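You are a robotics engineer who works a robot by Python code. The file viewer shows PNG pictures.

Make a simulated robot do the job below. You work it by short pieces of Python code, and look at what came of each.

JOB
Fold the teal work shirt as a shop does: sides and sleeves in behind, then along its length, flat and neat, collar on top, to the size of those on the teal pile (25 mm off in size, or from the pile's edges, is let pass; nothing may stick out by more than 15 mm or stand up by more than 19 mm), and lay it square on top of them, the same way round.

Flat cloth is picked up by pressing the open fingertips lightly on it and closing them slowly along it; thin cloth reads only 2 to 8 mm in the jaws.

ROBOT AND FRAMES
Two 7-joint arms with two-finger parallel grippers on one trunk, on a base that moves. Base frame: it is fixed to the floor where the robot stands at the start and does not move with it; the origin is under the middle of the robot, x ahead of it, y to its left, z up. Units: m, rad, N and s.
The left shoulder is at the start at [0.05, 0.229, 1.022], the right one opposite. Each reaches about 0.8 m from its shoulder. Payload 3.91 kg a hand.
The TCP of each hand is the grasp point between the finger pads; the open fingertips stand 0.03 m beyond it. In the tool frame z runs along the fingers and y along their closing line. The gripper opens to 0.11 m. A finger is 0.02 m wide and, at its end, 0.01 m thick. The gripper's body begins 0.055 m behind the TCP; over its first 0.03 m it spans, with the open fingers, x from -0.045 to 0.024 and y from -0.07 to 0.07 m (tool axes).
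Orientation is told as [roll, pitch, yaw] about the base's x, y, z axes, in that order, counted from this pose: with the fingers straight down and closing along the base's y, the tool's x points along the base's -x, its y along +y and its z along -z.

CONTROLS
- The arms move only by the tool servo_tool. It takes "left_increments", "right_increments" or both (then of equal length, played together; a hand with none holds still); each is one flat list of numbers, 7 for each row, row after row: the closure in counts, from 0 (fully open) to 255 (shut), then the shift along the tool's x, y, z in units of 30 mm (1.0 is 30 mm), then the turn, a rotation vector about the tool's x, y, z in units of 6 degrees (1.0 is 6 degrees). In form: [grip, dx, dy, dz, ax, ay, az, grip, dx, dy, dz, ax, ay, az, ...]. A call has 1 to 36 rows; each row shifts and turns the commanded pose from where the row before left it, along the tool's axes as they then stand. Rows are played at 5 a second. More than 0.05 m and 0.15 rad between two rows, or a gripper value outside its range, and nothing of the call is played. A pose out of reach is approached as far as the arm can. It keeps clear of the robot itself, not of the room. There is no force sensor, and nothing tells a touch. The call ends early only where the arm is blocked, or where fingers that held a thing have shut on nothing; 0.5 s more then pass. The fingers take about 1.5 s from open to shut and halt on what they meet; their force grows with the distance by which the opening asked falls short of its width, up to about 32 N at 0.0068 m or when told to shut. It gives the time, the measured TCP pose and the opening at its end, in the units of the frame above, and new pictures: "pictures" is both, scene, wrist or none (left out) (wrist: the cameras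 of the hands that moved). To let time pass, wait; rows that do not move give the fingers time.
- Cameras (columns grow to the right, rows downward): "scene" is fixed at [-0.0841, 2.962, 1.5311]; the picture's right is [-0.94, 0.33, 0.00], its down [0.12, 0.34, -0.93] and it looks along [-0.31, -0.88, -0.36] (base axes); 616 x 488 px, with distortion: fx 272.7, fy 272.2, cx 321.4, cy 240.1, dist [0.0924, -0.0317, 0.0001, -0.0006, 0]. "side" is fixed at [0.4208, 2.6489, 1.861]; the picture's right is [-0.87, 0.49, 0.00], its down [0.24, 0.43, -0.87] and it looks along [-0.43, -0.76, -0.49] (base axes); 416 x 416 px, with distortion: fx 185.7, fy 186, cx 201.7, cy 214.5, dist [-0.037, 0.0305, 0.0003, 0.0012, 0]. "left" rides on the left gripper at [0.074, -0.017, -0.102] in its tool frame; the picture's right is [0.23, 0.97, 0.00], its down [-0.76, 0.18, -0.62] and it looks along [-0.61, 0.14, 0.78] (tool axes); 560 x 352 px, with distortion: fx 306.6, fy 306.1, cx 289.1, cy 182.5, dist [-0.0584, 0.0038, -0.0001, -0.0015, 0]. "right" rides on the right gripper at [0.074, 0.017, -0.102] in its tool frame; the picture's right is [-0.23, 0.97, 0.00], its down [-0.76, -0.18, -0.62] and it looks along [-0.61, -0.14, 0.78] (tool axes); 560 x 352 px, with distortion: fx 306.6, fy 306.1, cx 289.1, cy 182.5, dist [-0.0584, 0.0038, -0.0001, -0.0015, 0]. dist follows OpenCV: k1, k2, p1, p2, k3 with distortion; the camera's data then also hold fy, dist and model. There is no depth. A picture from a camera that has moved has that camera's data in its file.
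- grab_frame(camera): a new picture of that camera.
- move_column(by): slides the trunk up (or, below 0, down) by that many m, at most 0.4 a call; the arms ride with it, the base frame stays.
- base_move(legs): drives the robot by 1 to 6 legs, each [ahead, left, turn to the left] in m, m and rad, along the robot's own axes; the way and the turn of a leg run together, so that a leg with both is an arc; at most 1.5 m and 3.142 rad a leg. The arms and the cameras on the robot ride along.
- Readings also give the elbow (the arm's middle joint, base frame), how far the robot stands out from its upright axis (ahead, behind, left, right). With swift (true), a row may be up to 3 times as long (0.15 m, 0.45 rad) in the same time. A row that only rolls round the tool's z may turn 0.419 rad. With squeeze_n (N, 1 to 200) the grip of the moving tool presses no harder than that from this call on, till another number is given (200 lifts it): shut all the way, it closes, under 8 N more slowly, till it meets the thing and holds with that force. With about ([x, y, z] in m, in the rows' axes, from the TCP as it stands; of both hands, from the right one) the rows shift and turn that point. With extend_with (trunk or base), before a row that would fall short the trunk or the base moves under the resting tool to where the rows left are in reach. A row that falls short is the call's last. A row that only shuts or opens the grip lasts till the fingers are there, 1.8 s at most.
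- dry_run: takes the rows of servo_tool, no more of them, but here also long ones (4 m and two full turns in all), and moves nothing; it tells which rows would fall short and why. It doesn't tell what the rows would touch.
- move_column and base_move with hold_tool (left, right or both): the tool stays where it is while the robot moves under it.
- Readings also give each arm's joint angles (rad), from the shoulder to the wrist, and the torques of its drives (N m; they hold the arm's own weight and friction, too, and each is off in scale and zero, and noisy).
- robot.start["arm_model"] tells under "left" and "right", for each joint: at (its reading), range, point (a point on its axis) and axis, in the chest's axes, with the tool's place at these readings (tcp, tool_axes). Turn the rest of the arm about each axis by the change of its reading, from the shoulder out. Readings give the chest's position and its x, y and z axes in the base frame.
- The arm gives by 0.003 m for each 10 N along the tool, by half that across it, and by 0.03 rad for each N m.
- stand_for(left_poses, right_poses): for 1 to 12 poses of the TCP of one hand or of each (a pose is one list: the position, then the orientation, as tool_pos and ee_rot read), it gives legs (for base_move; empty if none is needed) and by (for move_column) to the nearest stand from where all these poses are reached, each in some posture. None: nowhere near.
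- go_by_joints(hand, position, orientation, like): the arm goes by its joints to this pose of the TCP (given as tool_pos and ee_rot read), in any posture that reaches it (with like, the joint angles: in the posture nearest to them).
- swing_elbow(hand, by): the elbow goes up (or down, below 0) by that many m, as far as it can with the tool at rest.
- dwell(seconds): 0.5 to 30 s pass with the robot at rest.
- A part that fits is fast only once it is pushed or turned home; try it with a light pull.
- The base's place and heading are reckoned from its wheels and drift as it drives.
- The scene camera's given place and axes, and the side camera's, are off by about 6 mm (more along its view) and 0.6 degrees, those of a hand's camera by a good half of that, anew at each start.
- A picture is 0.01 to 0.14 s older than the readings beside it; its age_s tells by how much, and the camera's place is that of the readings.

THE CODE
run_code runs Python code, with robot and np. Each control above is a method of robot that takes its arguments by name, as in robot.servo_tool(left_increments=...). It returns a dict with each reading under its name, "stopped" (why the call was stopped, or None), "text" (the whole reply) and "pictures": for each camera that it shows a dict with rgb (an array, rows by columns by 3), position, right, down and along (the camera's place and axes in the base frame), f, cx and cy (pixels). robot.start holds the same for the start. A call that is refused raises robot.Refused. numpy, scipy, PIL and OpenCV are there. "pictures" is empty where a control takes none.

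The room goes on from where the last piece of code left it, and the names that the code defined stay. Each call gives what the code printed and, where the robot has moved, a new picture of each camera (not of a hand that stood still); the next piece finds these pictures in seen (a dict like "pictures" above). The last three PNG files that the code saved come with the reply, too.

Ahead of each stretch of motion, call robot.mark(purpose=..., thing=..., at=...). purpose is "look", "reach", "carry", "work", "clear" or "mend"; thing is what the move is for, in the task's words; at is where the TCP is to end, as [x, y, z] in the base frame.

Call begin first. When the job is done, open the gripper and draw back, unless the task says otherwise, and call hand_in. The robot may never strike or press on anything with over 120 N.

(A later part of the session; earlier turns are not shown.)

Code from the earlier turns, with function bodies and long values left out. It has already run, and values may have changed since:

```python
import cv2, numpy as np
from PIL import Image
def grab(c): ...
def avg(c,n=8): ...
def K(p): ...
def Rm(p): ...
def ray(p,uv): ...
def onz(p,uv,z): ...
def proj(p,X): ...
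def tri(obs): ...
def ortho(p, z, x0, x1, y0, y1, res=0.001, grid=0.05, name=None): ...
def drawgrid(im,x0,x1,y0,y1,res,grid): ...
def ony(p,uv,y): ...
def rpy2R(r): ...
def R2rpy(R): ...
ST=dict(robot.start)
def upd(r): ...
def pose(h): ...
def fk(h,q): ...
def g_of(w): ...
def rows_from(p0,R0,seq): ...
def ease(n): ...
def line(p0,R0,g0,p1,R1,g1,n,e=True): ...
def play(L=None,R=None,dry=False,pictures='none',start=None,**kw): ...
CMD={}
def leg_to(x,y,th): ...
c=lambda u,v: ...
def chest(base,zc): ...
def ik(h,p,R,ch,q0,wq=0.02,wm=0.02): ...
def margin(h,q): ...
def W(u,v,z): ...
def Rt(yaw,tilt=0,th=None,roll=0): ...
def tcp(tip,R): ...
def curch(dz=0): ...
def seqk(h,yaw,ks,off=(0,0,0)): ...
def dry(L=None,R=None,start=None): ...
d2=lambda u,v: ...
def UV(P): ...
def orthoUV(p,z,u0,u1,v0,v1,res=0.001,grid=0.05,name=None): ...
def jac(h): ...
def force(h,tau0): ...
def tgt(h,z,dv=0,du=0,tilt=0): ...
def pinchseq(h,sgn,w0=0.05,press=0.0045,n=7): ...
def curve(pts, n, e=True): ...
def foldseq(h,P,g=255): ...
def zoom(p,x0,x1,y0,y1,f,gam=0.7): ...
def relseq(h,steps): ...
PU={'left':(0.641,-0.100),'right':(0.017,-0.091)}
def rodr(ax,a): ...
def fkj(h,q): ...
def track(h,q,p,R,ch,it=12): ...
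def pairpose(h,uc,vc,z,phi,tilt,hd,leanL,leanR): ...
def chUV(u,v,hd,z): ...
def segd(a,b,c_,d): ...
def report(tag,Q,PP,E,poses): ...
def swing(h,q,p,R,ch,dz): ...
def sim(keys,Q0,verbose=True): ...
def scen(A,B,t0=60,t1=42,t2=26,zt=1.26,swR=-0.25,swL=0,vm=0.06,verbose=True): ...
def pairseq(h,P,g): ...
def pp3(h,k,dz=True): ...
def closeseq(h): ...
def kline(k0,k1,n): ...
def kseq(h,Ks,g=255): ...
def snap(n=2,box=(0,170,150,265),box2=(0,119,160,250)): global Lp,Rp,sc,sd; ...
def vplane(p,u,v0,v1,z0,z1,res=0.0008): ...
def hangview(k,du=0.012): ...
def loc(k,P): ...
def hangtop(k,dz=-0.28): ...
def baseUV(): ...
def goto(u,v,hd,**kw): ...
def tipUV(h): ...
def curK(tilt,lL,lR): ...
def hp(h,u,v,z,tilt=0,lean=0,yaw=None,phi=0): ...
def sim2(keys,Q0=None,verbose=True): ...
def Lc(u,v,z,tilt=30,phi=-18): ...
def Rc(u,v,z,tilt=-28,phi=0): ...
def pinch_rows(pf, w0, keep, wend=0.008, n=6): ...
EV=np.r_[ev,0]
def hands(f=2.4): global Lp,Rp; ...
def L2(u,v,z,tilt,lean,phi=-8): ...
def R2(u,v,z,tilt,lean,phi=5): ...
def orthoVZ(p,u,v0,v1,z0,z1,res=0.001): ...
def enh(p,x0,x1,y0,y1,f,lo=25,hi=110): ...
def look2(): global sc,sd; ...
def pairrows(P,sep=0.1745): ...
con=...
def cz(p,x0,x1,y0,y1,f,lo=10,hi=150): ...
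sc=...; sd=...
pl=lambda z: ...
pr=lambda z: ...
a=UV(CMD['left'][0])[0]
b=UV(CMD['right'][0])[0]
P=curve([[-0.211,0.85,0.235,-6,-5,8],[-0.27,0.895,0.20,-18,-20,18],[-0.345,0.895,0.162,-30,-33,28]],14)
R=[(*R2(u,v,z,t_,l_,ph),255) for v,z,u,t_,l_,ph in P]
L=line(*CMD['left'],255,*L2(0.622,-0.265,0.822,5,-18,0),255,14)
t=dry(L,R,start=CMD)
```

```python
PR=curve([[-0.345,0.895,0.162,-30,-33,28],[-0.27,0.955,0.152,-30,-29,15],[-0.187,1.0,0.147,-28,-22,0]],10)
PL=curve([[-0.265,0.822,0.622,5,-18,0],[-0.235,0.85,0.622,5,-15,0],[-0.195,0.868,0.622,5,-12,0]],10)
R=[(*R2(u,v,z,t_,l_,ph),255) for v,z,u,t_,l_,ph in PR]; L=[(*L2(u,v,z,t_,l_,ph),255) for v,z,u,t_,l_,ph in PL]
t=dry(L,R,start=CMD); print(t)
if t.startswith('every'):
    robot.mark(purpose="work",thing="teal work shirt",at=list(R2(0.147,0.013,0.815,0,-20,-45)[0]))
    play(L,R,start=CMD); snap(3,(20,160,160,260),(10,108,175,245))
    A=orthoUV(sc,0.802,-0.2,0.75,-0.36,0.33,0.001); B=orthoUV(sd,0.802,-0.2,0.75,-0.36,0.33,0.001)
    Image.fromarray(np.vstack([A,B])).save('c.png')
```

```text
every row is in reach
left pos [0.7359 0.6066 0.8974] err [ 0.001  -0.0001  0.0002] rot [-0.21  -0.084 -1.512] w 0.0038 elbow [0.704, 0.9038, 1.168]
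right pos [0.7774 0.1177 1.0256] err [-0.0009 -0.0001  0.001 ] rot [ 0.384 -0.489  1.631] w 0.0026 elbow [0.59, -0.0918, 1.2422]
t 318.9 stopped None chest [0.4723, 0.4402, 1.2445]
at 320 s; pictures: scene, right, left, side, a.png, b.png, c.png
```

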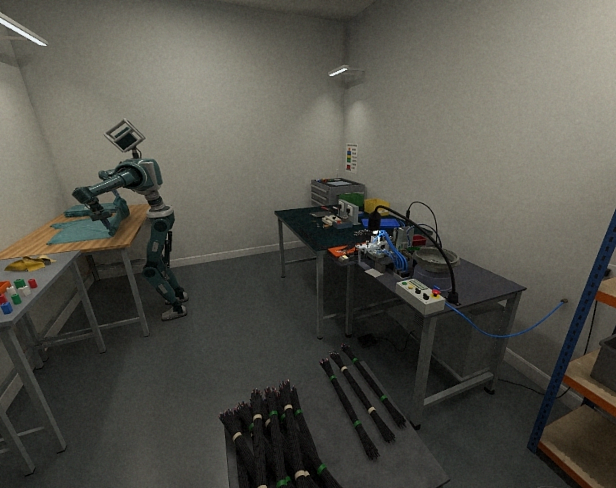

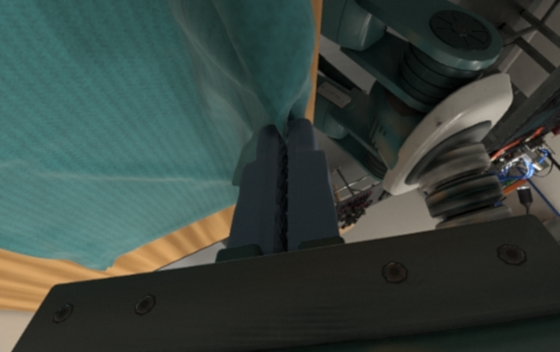

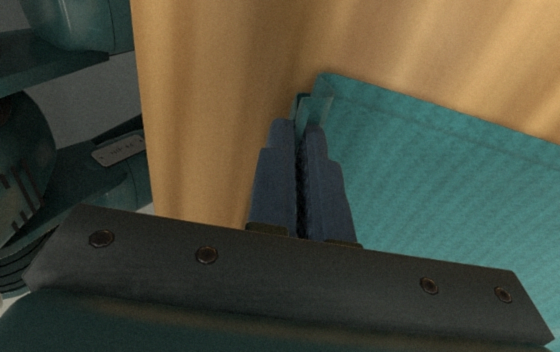

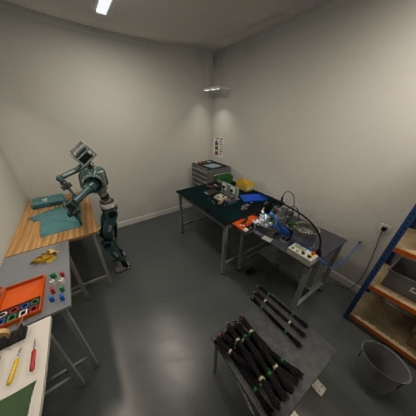

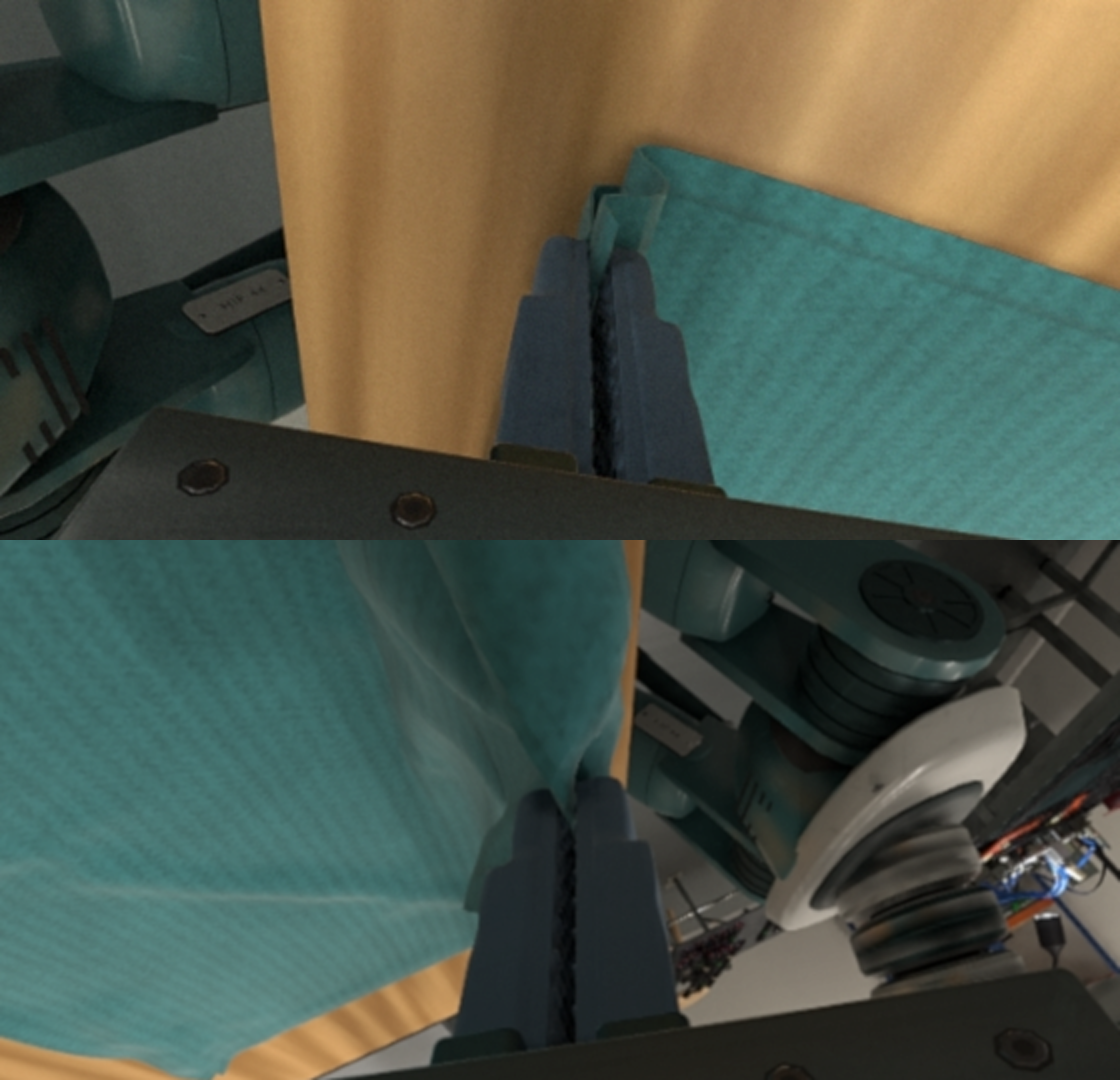

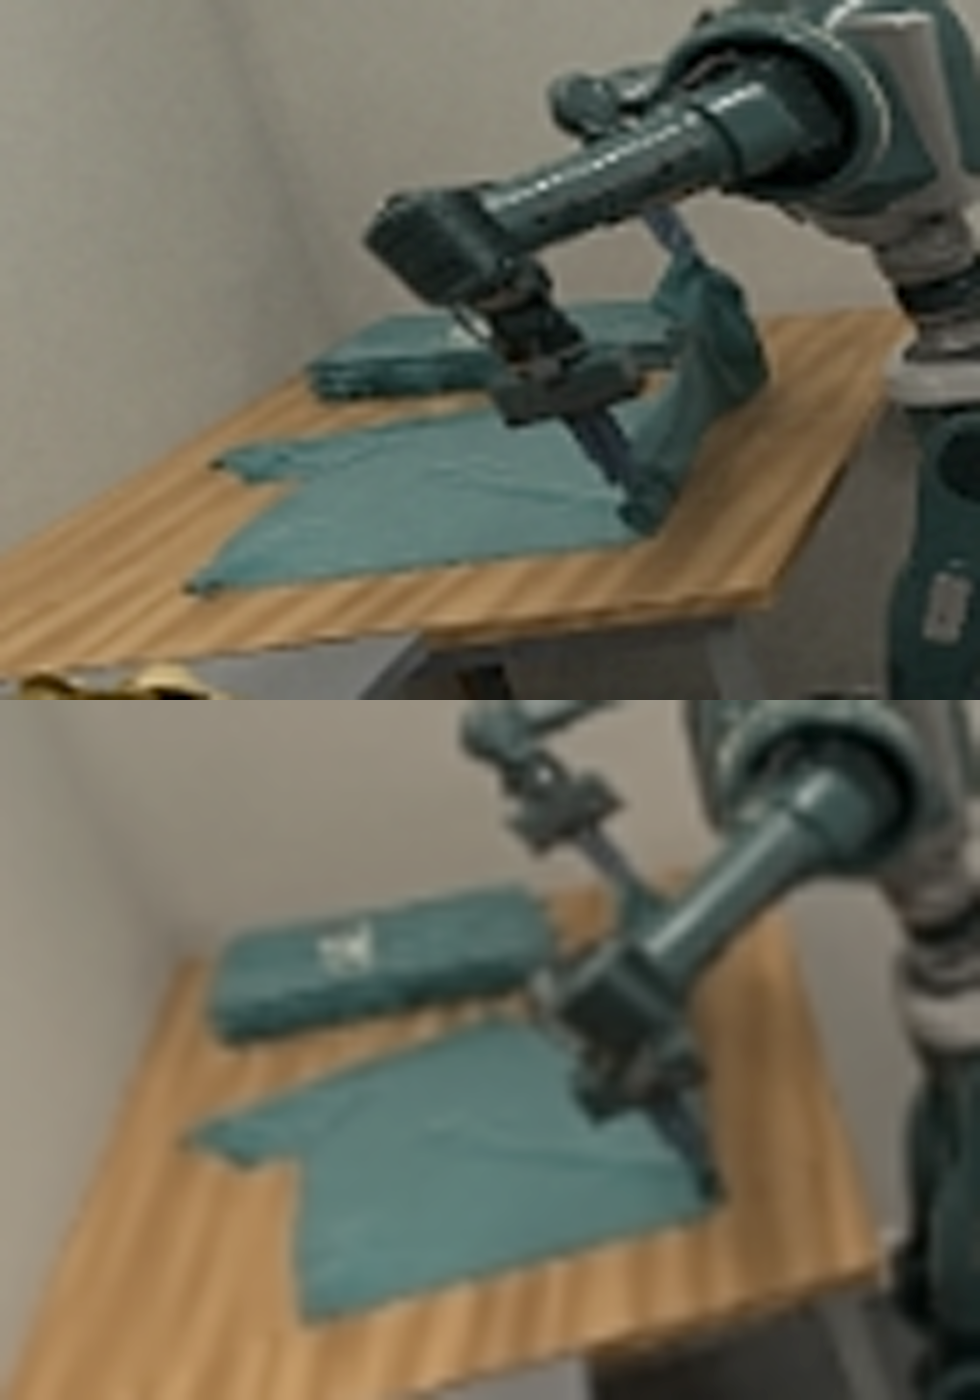

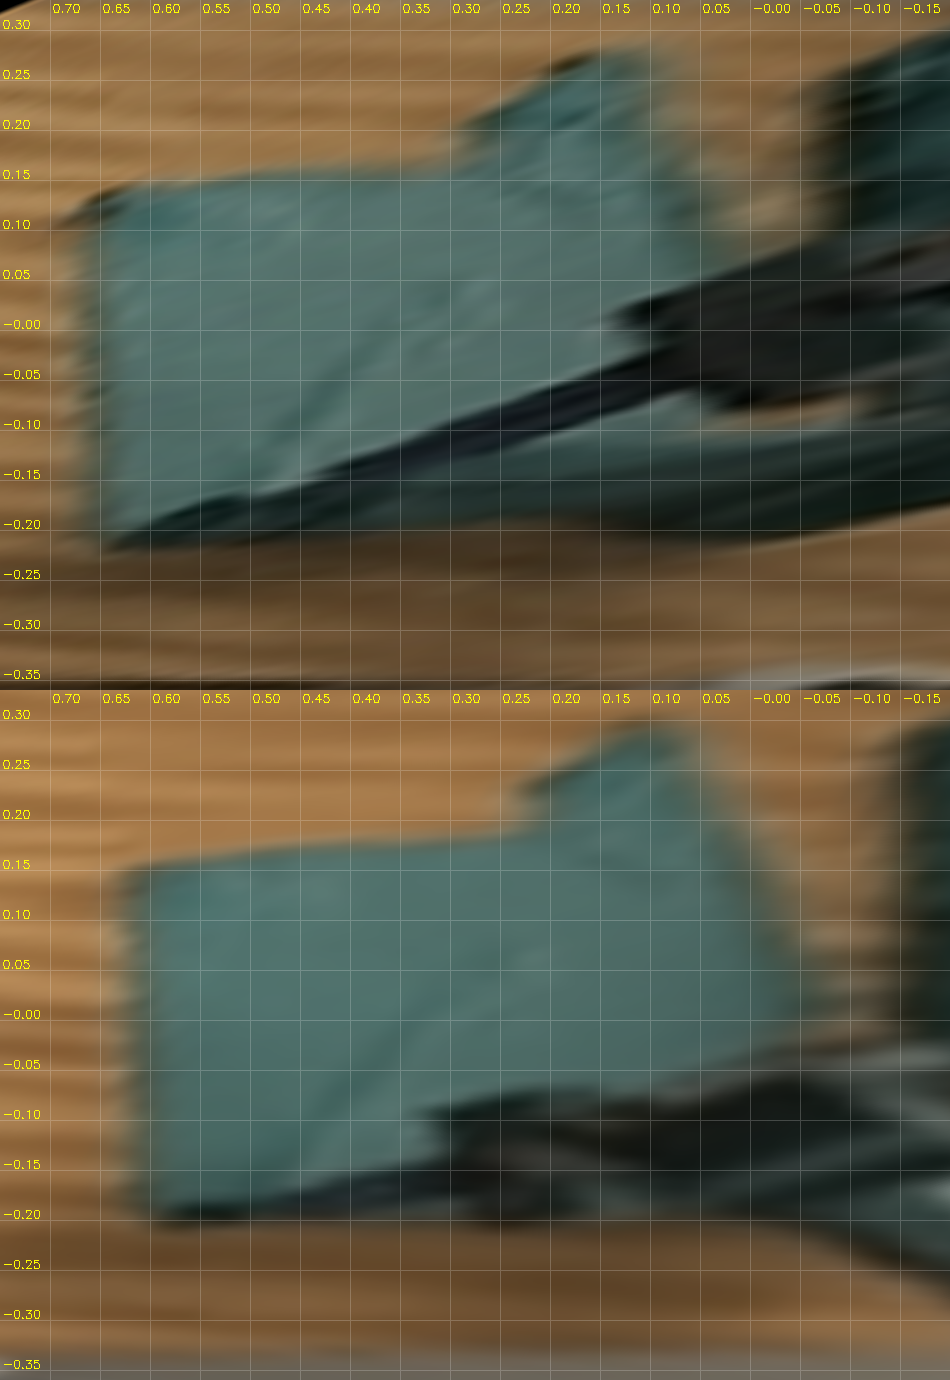

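```python
PR=curve([[-0.187,1.0,0.147,-28,-22,0],[-0.125,0.965,0.147,-22,-21,-14],[-0.05,0.895,0.147,-12,-20,-32],[0.012,0.83,0.147,-2,-18,-45]],13)
PL=curve([[-0.195,0.868,0.622,5,-12,0],[-0.165,0.86,0.622,5,-16,0],[-0.142,0.842,0.622,5,-21,0],[-0.127,0.822,0.622,5,-25,0]],13)
R=[(*R2(u,v,z,t_,l_,ph),255) for v,z,u,t_,l_,ph in PR]; L=[(*L2(u,v,z,t_,l_,ph),255) for v,z,u,t_,l_,ph in PL]
t=dry(L,R,start=CMD); print(t)
if t.startswith('every'):
    play(L,R,start=CMD); snap(3,(20,160,170,260),(10,108,180,245))
    A=orthoUV(sc,0.802,-0.2,0.75,-0.36,0.33,0.001); B=orthoUV(sd,0.802,-0.2,0.75,-0.36,0.33,0.001)
    Image.fromarray(np.vstack([A,B])).save('c.png')
```

```text
every row is in reach
left pos [0.8096 0.6107 0.8502] err [ 0.0004 -0.0004  0.0011] rot [-0.436 -0.084 -1.513] w 0.0038 elbow [0.7392, 0.8591, 1.1459]
right pos [0.9699 0.1354 0.859 ] err [-0.0013 -0.0002  0.0005] rot [ 0.314 -0.037  0.852] w 0.0026 elbow [0.7649, 0.015, 1.1959]
t 322.8 stopped None chest [0.4721, 0.4403, 1.2447]
at 323 s; pictures: scene, right, left, side, a.png, b.png, c.png
```

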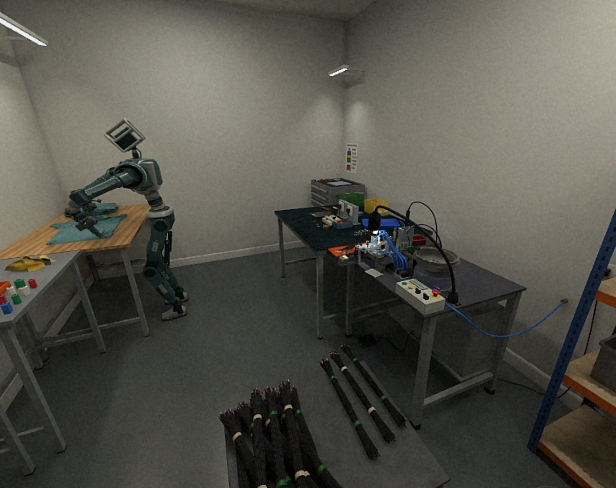

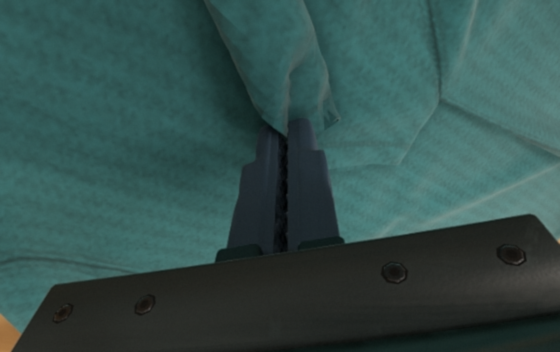

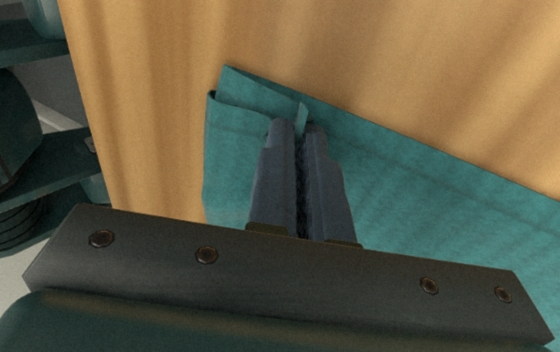

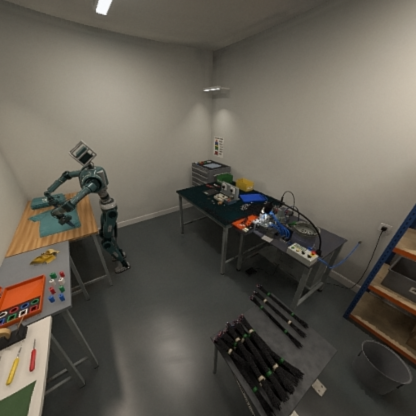

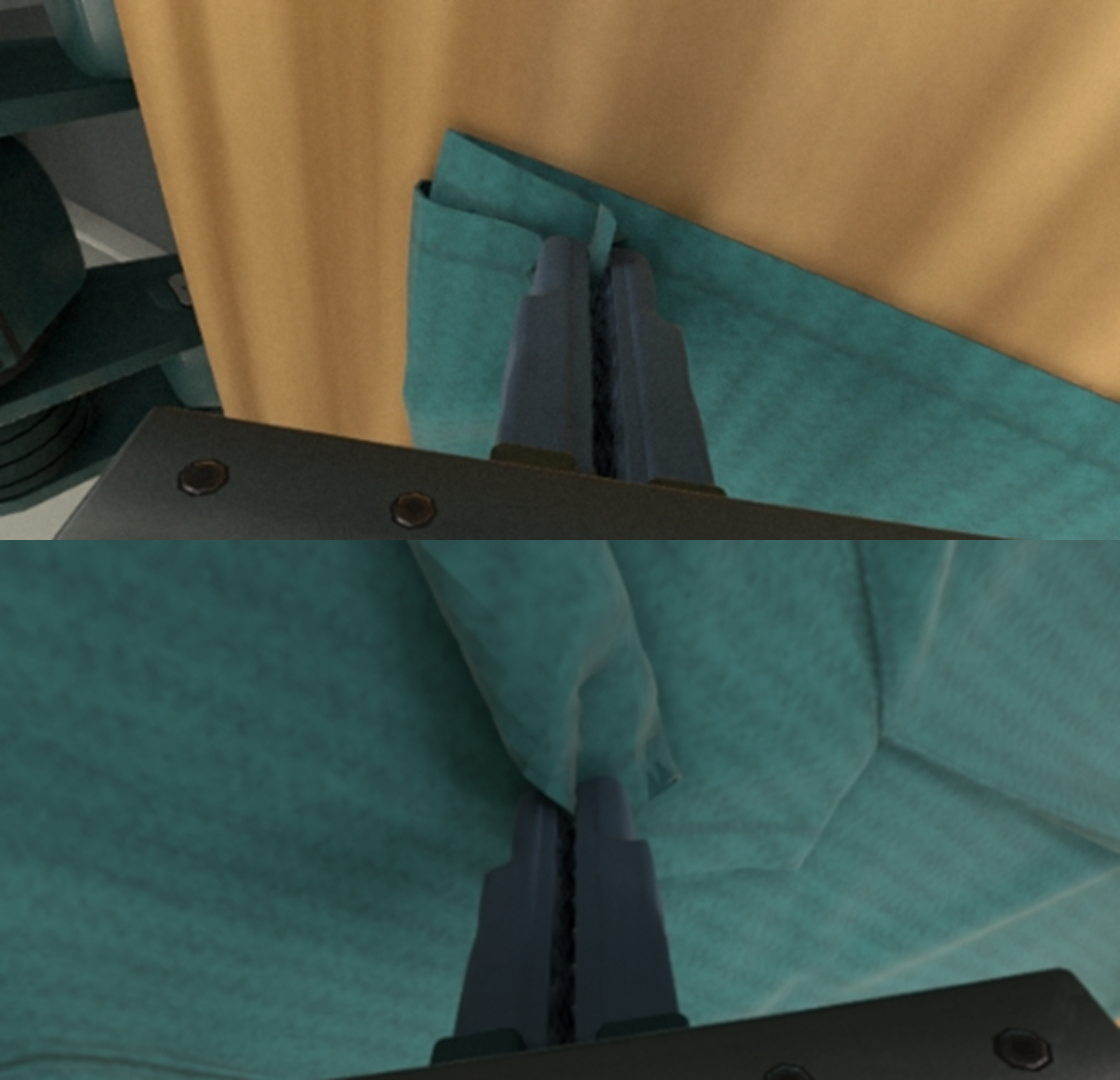

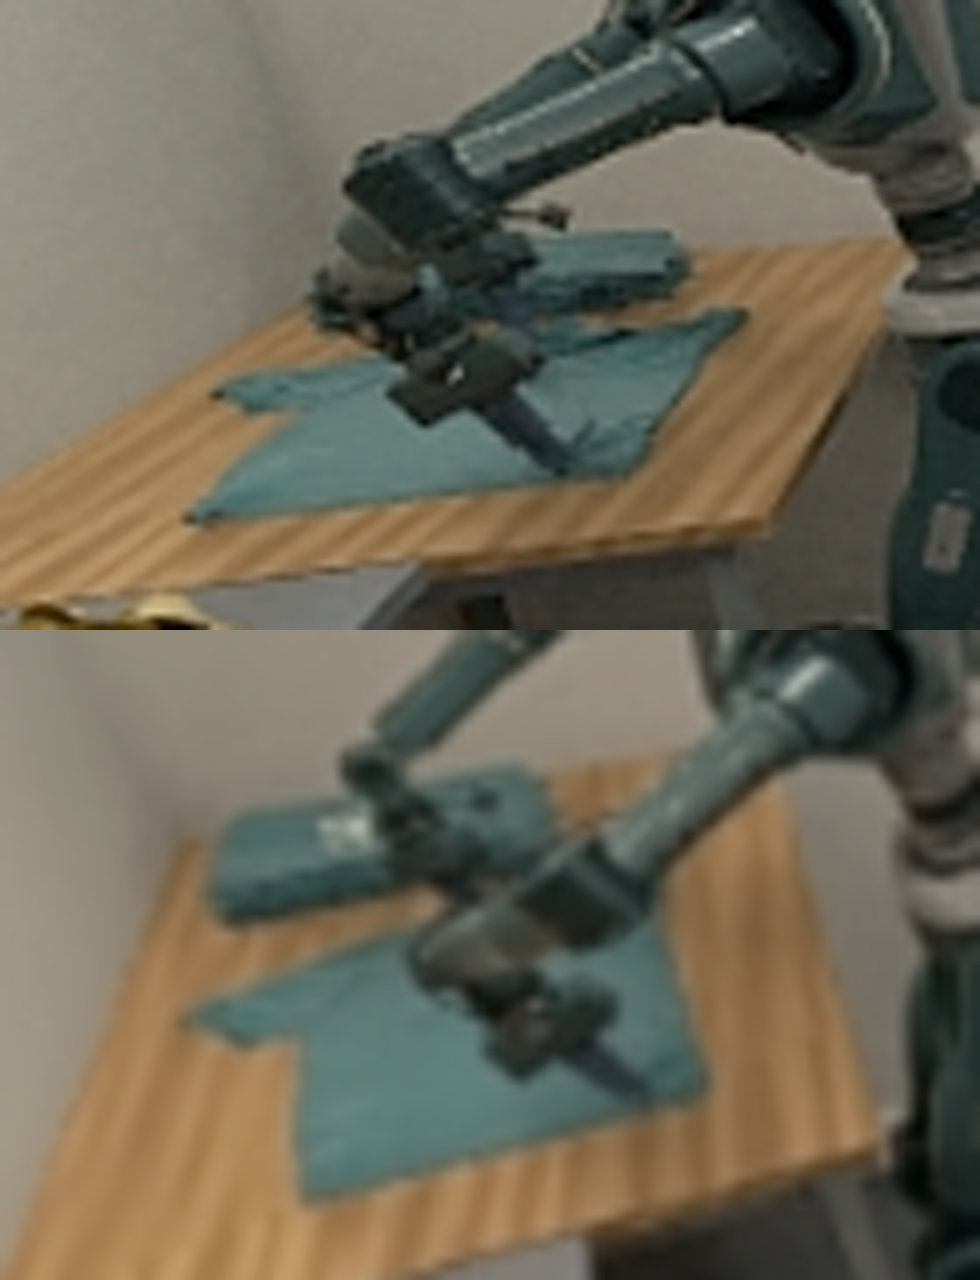

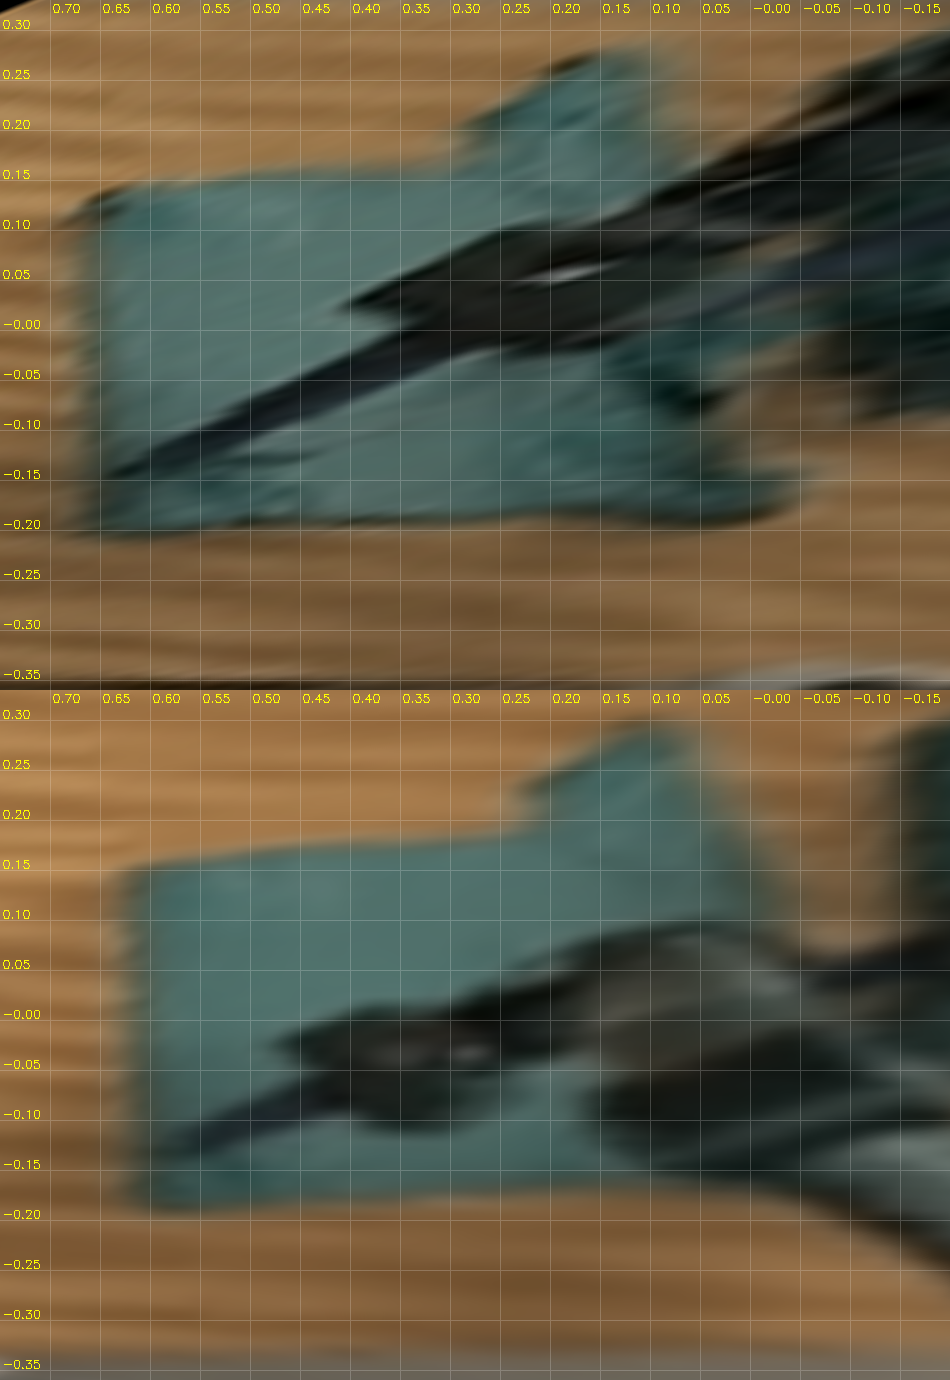

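```python
Lp=avg('left',4);Rp=avg('right',4)
Image.fromarray(con(orthoUV(Lp,0.806,0.5,0.7,-0.25,0.05,0.0004,0.02),10,150)).save('a.png')
Image.fromarray(con(orthoUV(Rp,0.806,0.05,0.45,-0.25,0.25,0.0005,0.05),10,150)).save('b.png')
print(UV(onz(Rp,440,99,0.807)) if True else 0)
```

```text
Traceback (most recent call last):
  File "code98", line 4, in <module>
    print(UV(onz(Rp,440,99,0.807)) if True else 0)
             ~~~^^^^^^^^^^^^^^^^^
TypeError: onz() takes 3 positional arguments but 4 were given
at 323 s; pictures: a.png, b.png
```

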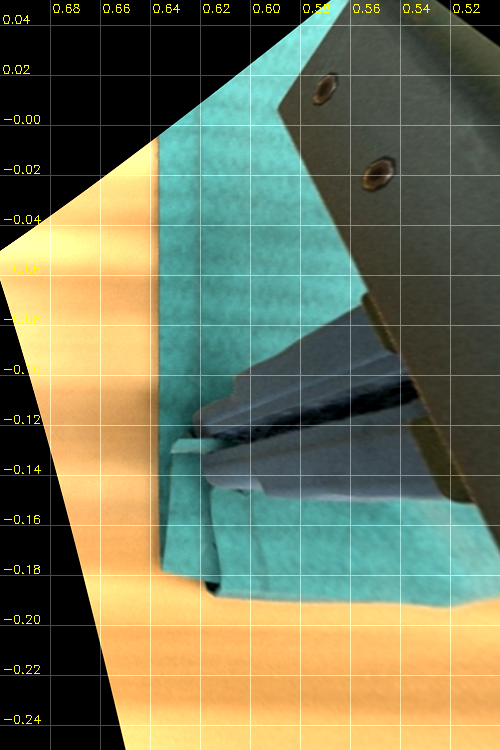

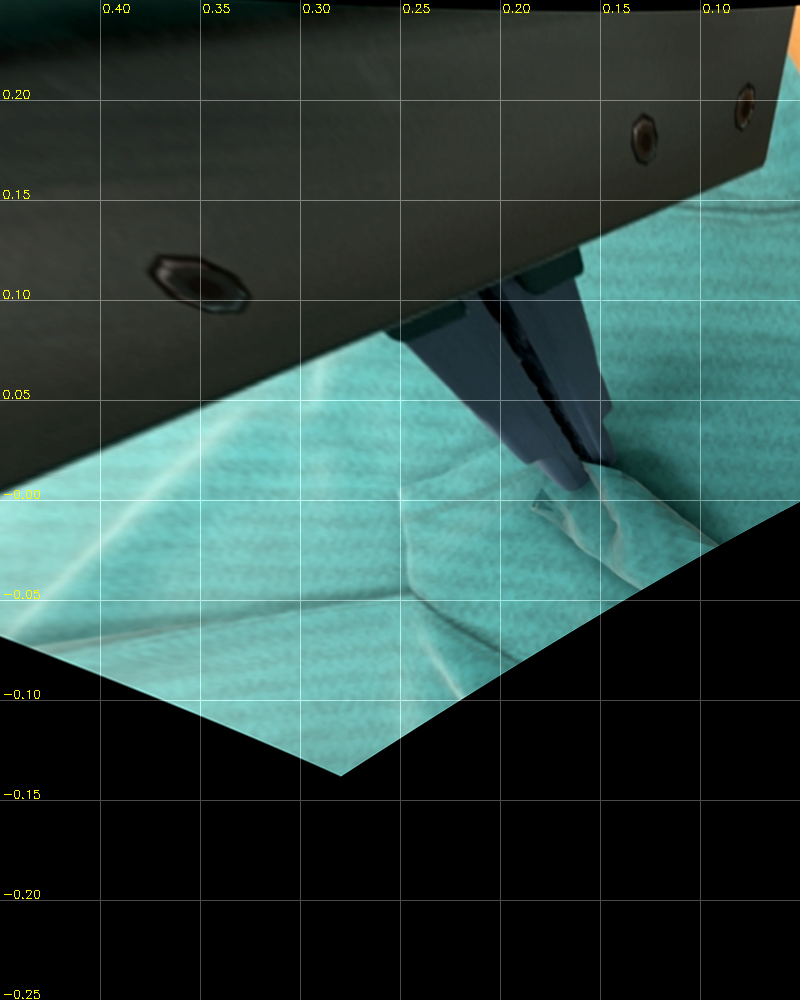

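```python
PR=curve([[0.012,0.83,0.147,-2,-18,-45],[-0.06,0.90,0.145,-12,-20,-32],[-0.15,0.97,0.142,-24,-22,-12],[-0.235,0.945,0.14,-28,-25,3]],11)
PL=curve([[-0.127,0.822,0.622,5,-25,0],[-0.15,0.845,0.623,5,-21,0],[-0.185,0.862,0.624,5,-15,0],[-0.215,0.855,0.625,5,-12,0]],11)
PR2=curve([[-0.235,0.945,0.14,-28,-25,3],[-0.185,0.97,0.139,-26,-22,-6],[-0.11,0.915,0.138,-15,-20,-26],[-0.028,0.83,0.138,-2,-18,-45]],13)
PL2=curve([[-0.215,0.855,0.625,5,-12,0],[-0.19,0.86,0.625,5,-14,0],[-0.158,0.845,0.626,5,-20,0],[-0.137,0.82,0.626,5,-25,0]],13)
R=[(*R2(u,v,z,t_,l_,ph),255) for v,z,u,t_,l_,ph in np.vstack([PR,PR2])]; L=[(*L2(u,v,z,t_,l_,ph),255) for v,z,u,t_,l_,ph in np.vstack([PL,PL2])]
t=dry(L,R,start=CMD); print(t)
if t.startswith('every'):
    robot.mark(purpose="mend",thing="teal work shirt",at=list(R[-1][0]))
    play(L,R,start=CMD)
    Lp=avg('left',3);Rp=avg('right',3); sc=avg('scene',6); sd=avg('side',6)
    A=con(orthoUV(Lp,0.806,0.5,0.7,-0.25,0.15,0.0005,0.02),10,150); B=con(orthoUV(Rp,0.806,0.05,0.45,-0.25,0.15,0.0005,0.05),10,150)
    Image.fromarray(np.hstack([A,B])).save('a.png')
    Image.fromarray(np.vstack([zoom(sc,20,150,190,260,8,0.8),zoom(sd,10,101,190,245,80/7,0.8)[:,:1040]])).save('b.png')
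    A=orthoUV(sc,0.802,-0.2,0.75,-0.36,0.33,0.001); B=orthoUV(sd,0.802,-0.2,0.75,-0.36,0.33,0.001)
    Image.fromarray(np.vstack([A,B])).save('c.png')
```

```text
every row is in reach
left pos [0.7993 0.6131 0.8476] err [ 0.0003 -0.0014  0.0005] rot [-0.431 -0.087 -1.51 ] w 0.0038 elbow [0.734, 0.8651, 1.145]
right pos [0.931  0.1248 0.8593] err [-0.0008  0.0007  0.0008] rot [ 0.314 -0.035  0.846] w 0.0025 elbow [0.7388, -0.0141, 1.206]
t 328.4 stopped None chest [0.472, 0.4402, 1.245]
at 329 s; pictures: scene, right, left, side, a.png, b.png, c.png
```

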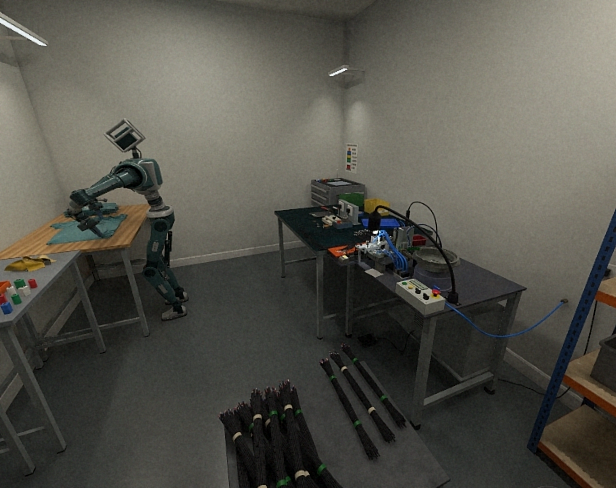

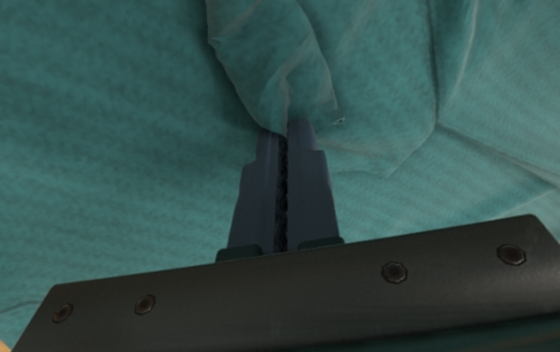

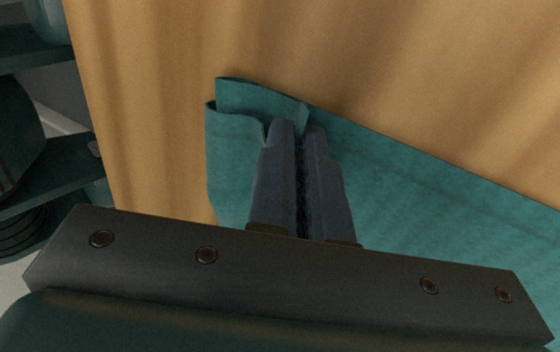

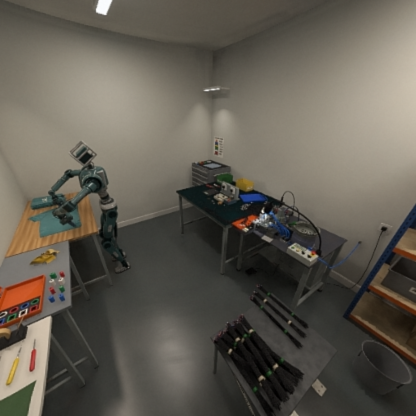

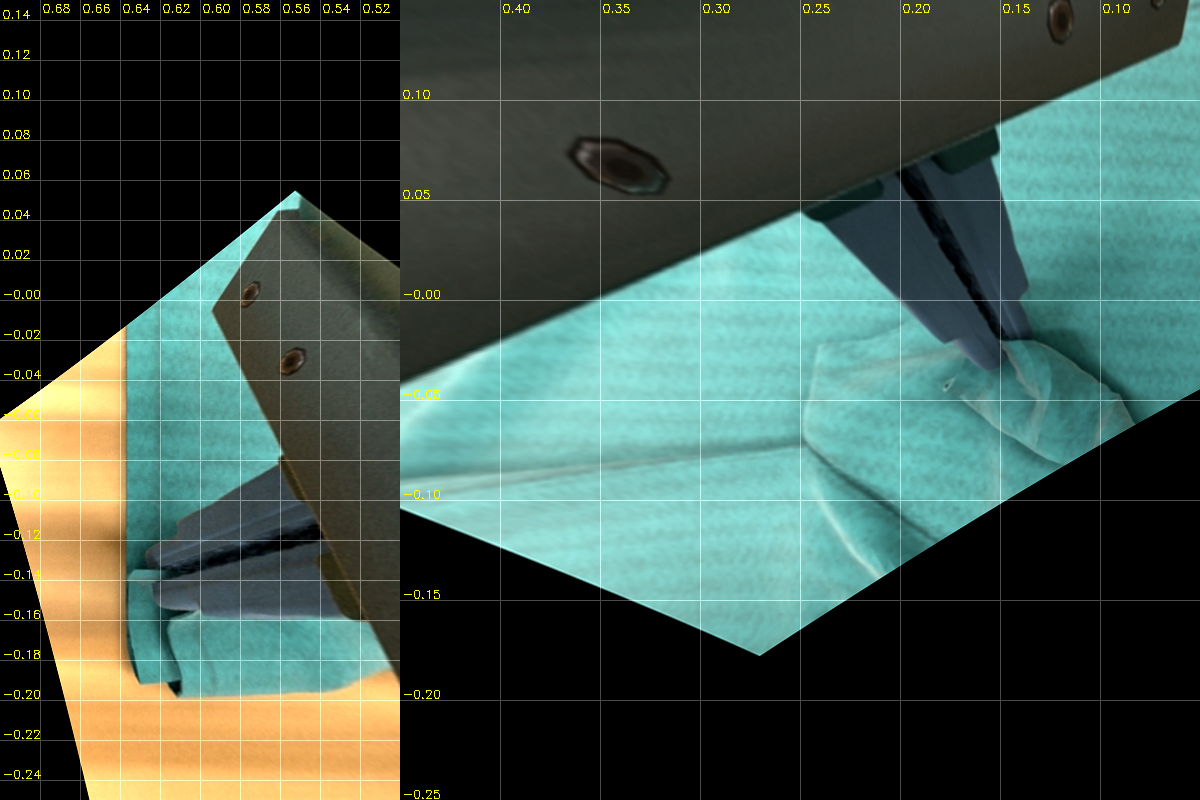

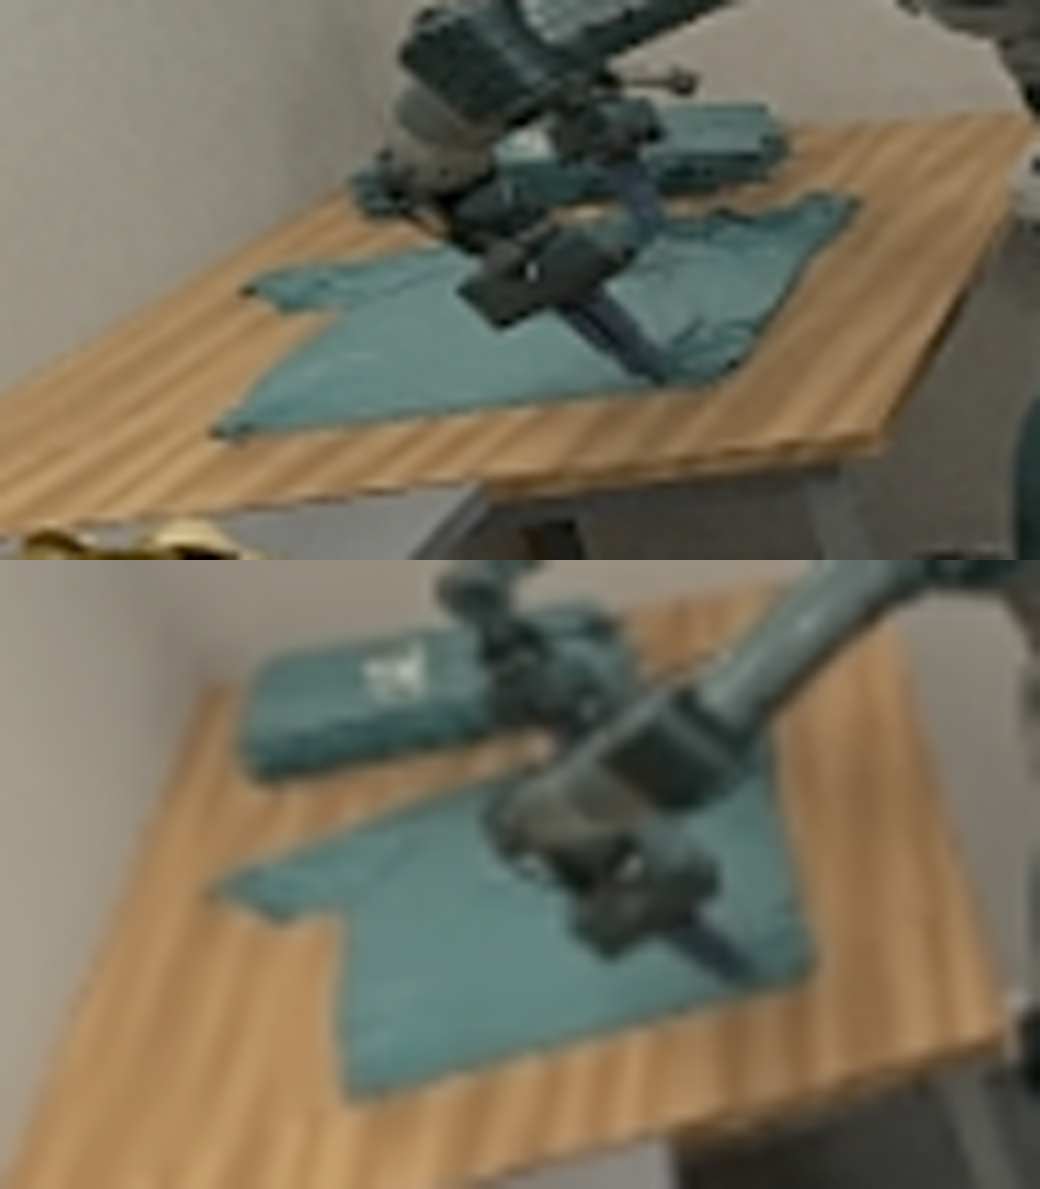

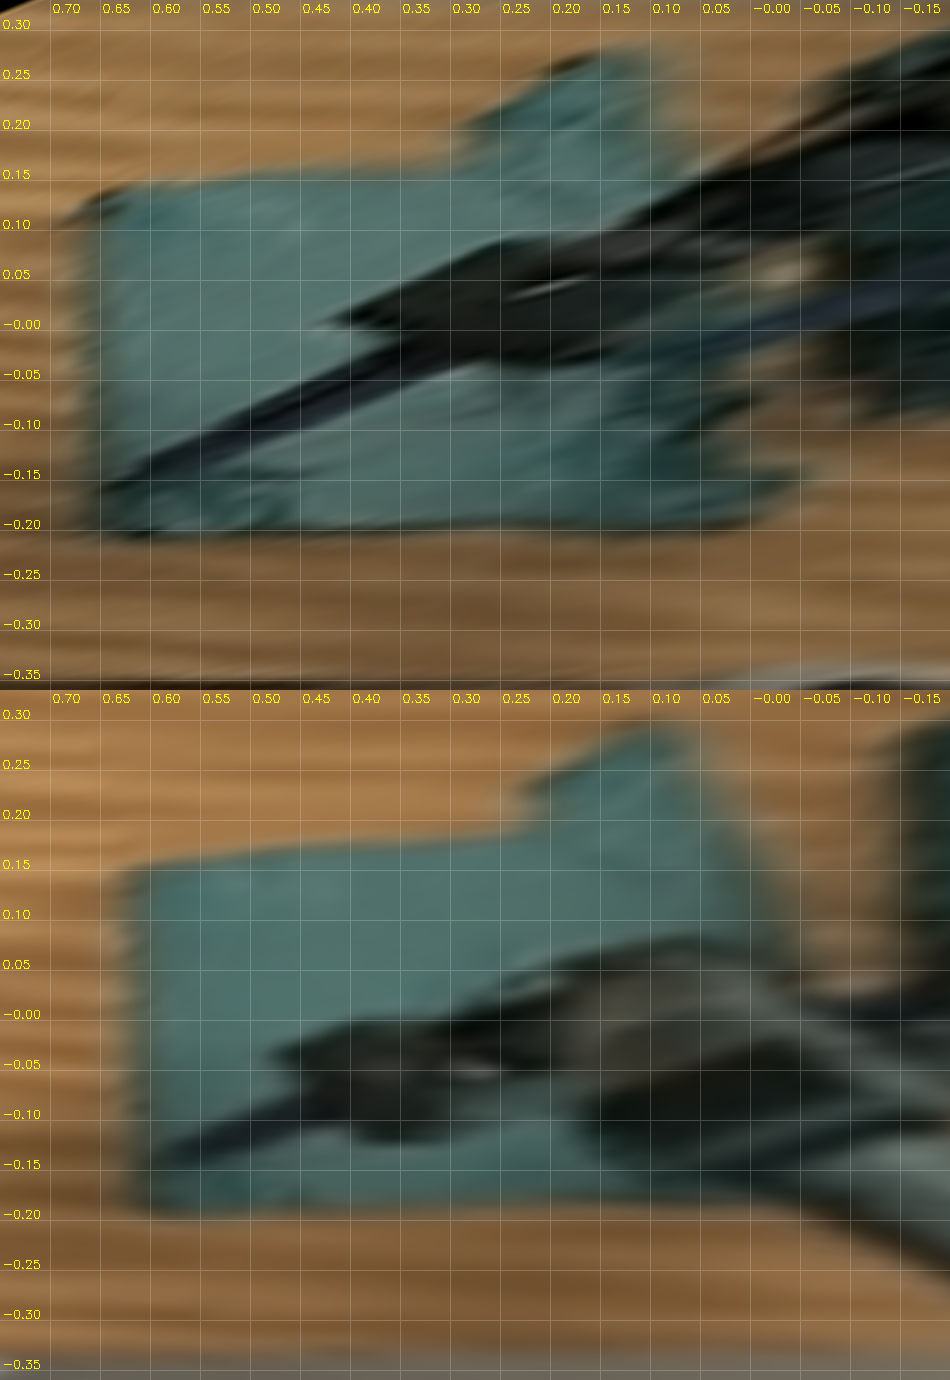

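```python
L=[(*L2(0.626,-0.135,0.817,5,-25,0),g_of(0.012)),(*L2(0.626,-0.128,0.82,5,-25,0),g_of(0.026)),(*L2(0.626,-0.118,0.828,5,-25,0),g_of(0.04))]
R=[(*R2(0.14,-0.026,0.826,-2,-18,-45),g_of(0.012)),(*R2(0.137,-0.02,0.828,-2,-18,-45),g_of(0.026)),(*R2(0.133,-0.012,0.836,-2,-18,-45),g_of(0.04))]
P=curve([[-0.118,0.828,0.626,5,-25,0,0.04],[-0.09,0.89,0.625,2,-19,0,0.05],[-0.04,1.0,0.61,-8,-6,0,0.09],[-0.02,1.06,0.60,-14,0,0,0.11]],15)
L+=[(*L2(u,v,z,t_,l_,ph),g_of(w)) for v,z,u,t_,l_,ph,w in P]
P=curve([[-0.012,0.836,0.133,-2,-18,-45,0.04],[0.0,0.90,0.12,0,-14,-36,0.05],[-0.01,1.02,0.07,6,-4,-12,0.09],[-0.02,1.09,0.035,10,0,0,0.11]],15)
R+=[(*R2(u,v,z,t_,l_,ph),g_of(w)) for v,z,u,t_,l_,ph,w in P]
def overview(u0=-0.1,u1=0.7,v0=-0.28,v1=0.34,z=0.805,res=0.0006,um=None):
    global Lp,Rp,sc,sd
    Lp=avg('left',4);Rp=avg('right',4); sc=avg('scene',6); sd=avg('side',6)
    um=(u0+u1)/2 if um is None else um
    A=con(orthoUV(Lp,z,um,u1,v0,v1,res),15,180); B=con(orthoUV(Rp,z,u0,um,v0,v1,res),10,150)
    Image.fromarray(np.hstack([A,B])).save('a.png')
    Image.fromarray(np.vstack([cz(Lp,40,540,0,250,2.5,15,180),cz(Rp,20,520,0,260,2.5,10,150)])).save('b.png')
    Image.fromarray(np.vstack([zoom(sc,20,150,190,260,8,0.8),zoom(sd,10,101,190,245,80/7,0.8)[:,:1040]])).save('c.png')
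t=dry(L,R,start=CMD); print(t)
if t.startswith('every'):
    robot.mark(purpose="reach",thing="teal work shirt",at=list(L2(0.62,0.15,0.80,0,0,0)[0]))
    play(L,R,start=CMD); overview(um=0.35)
```

```text
every row is in reach
left pos [0.9056 0.5843 1.0898] err [ 0.0003 -0.0011  0.0007] rot [ 0.     0.244 -1.511] w 0.1097 elbow [0.786, 0.8131, 1.289]
right pos [0.938  0.0339 1.1203] err [-0.0015  0.      0.0008] rot [-0.002  0.176  1.63 ] w 0.1078 elbow [0.6649, -0.0619, 1.298]
t 332.6 stopped None chest [0.472, 0.4403, 1.2443]
at 333 s; pictures: scene, right, left, side, a.png, b.png, c.png
```

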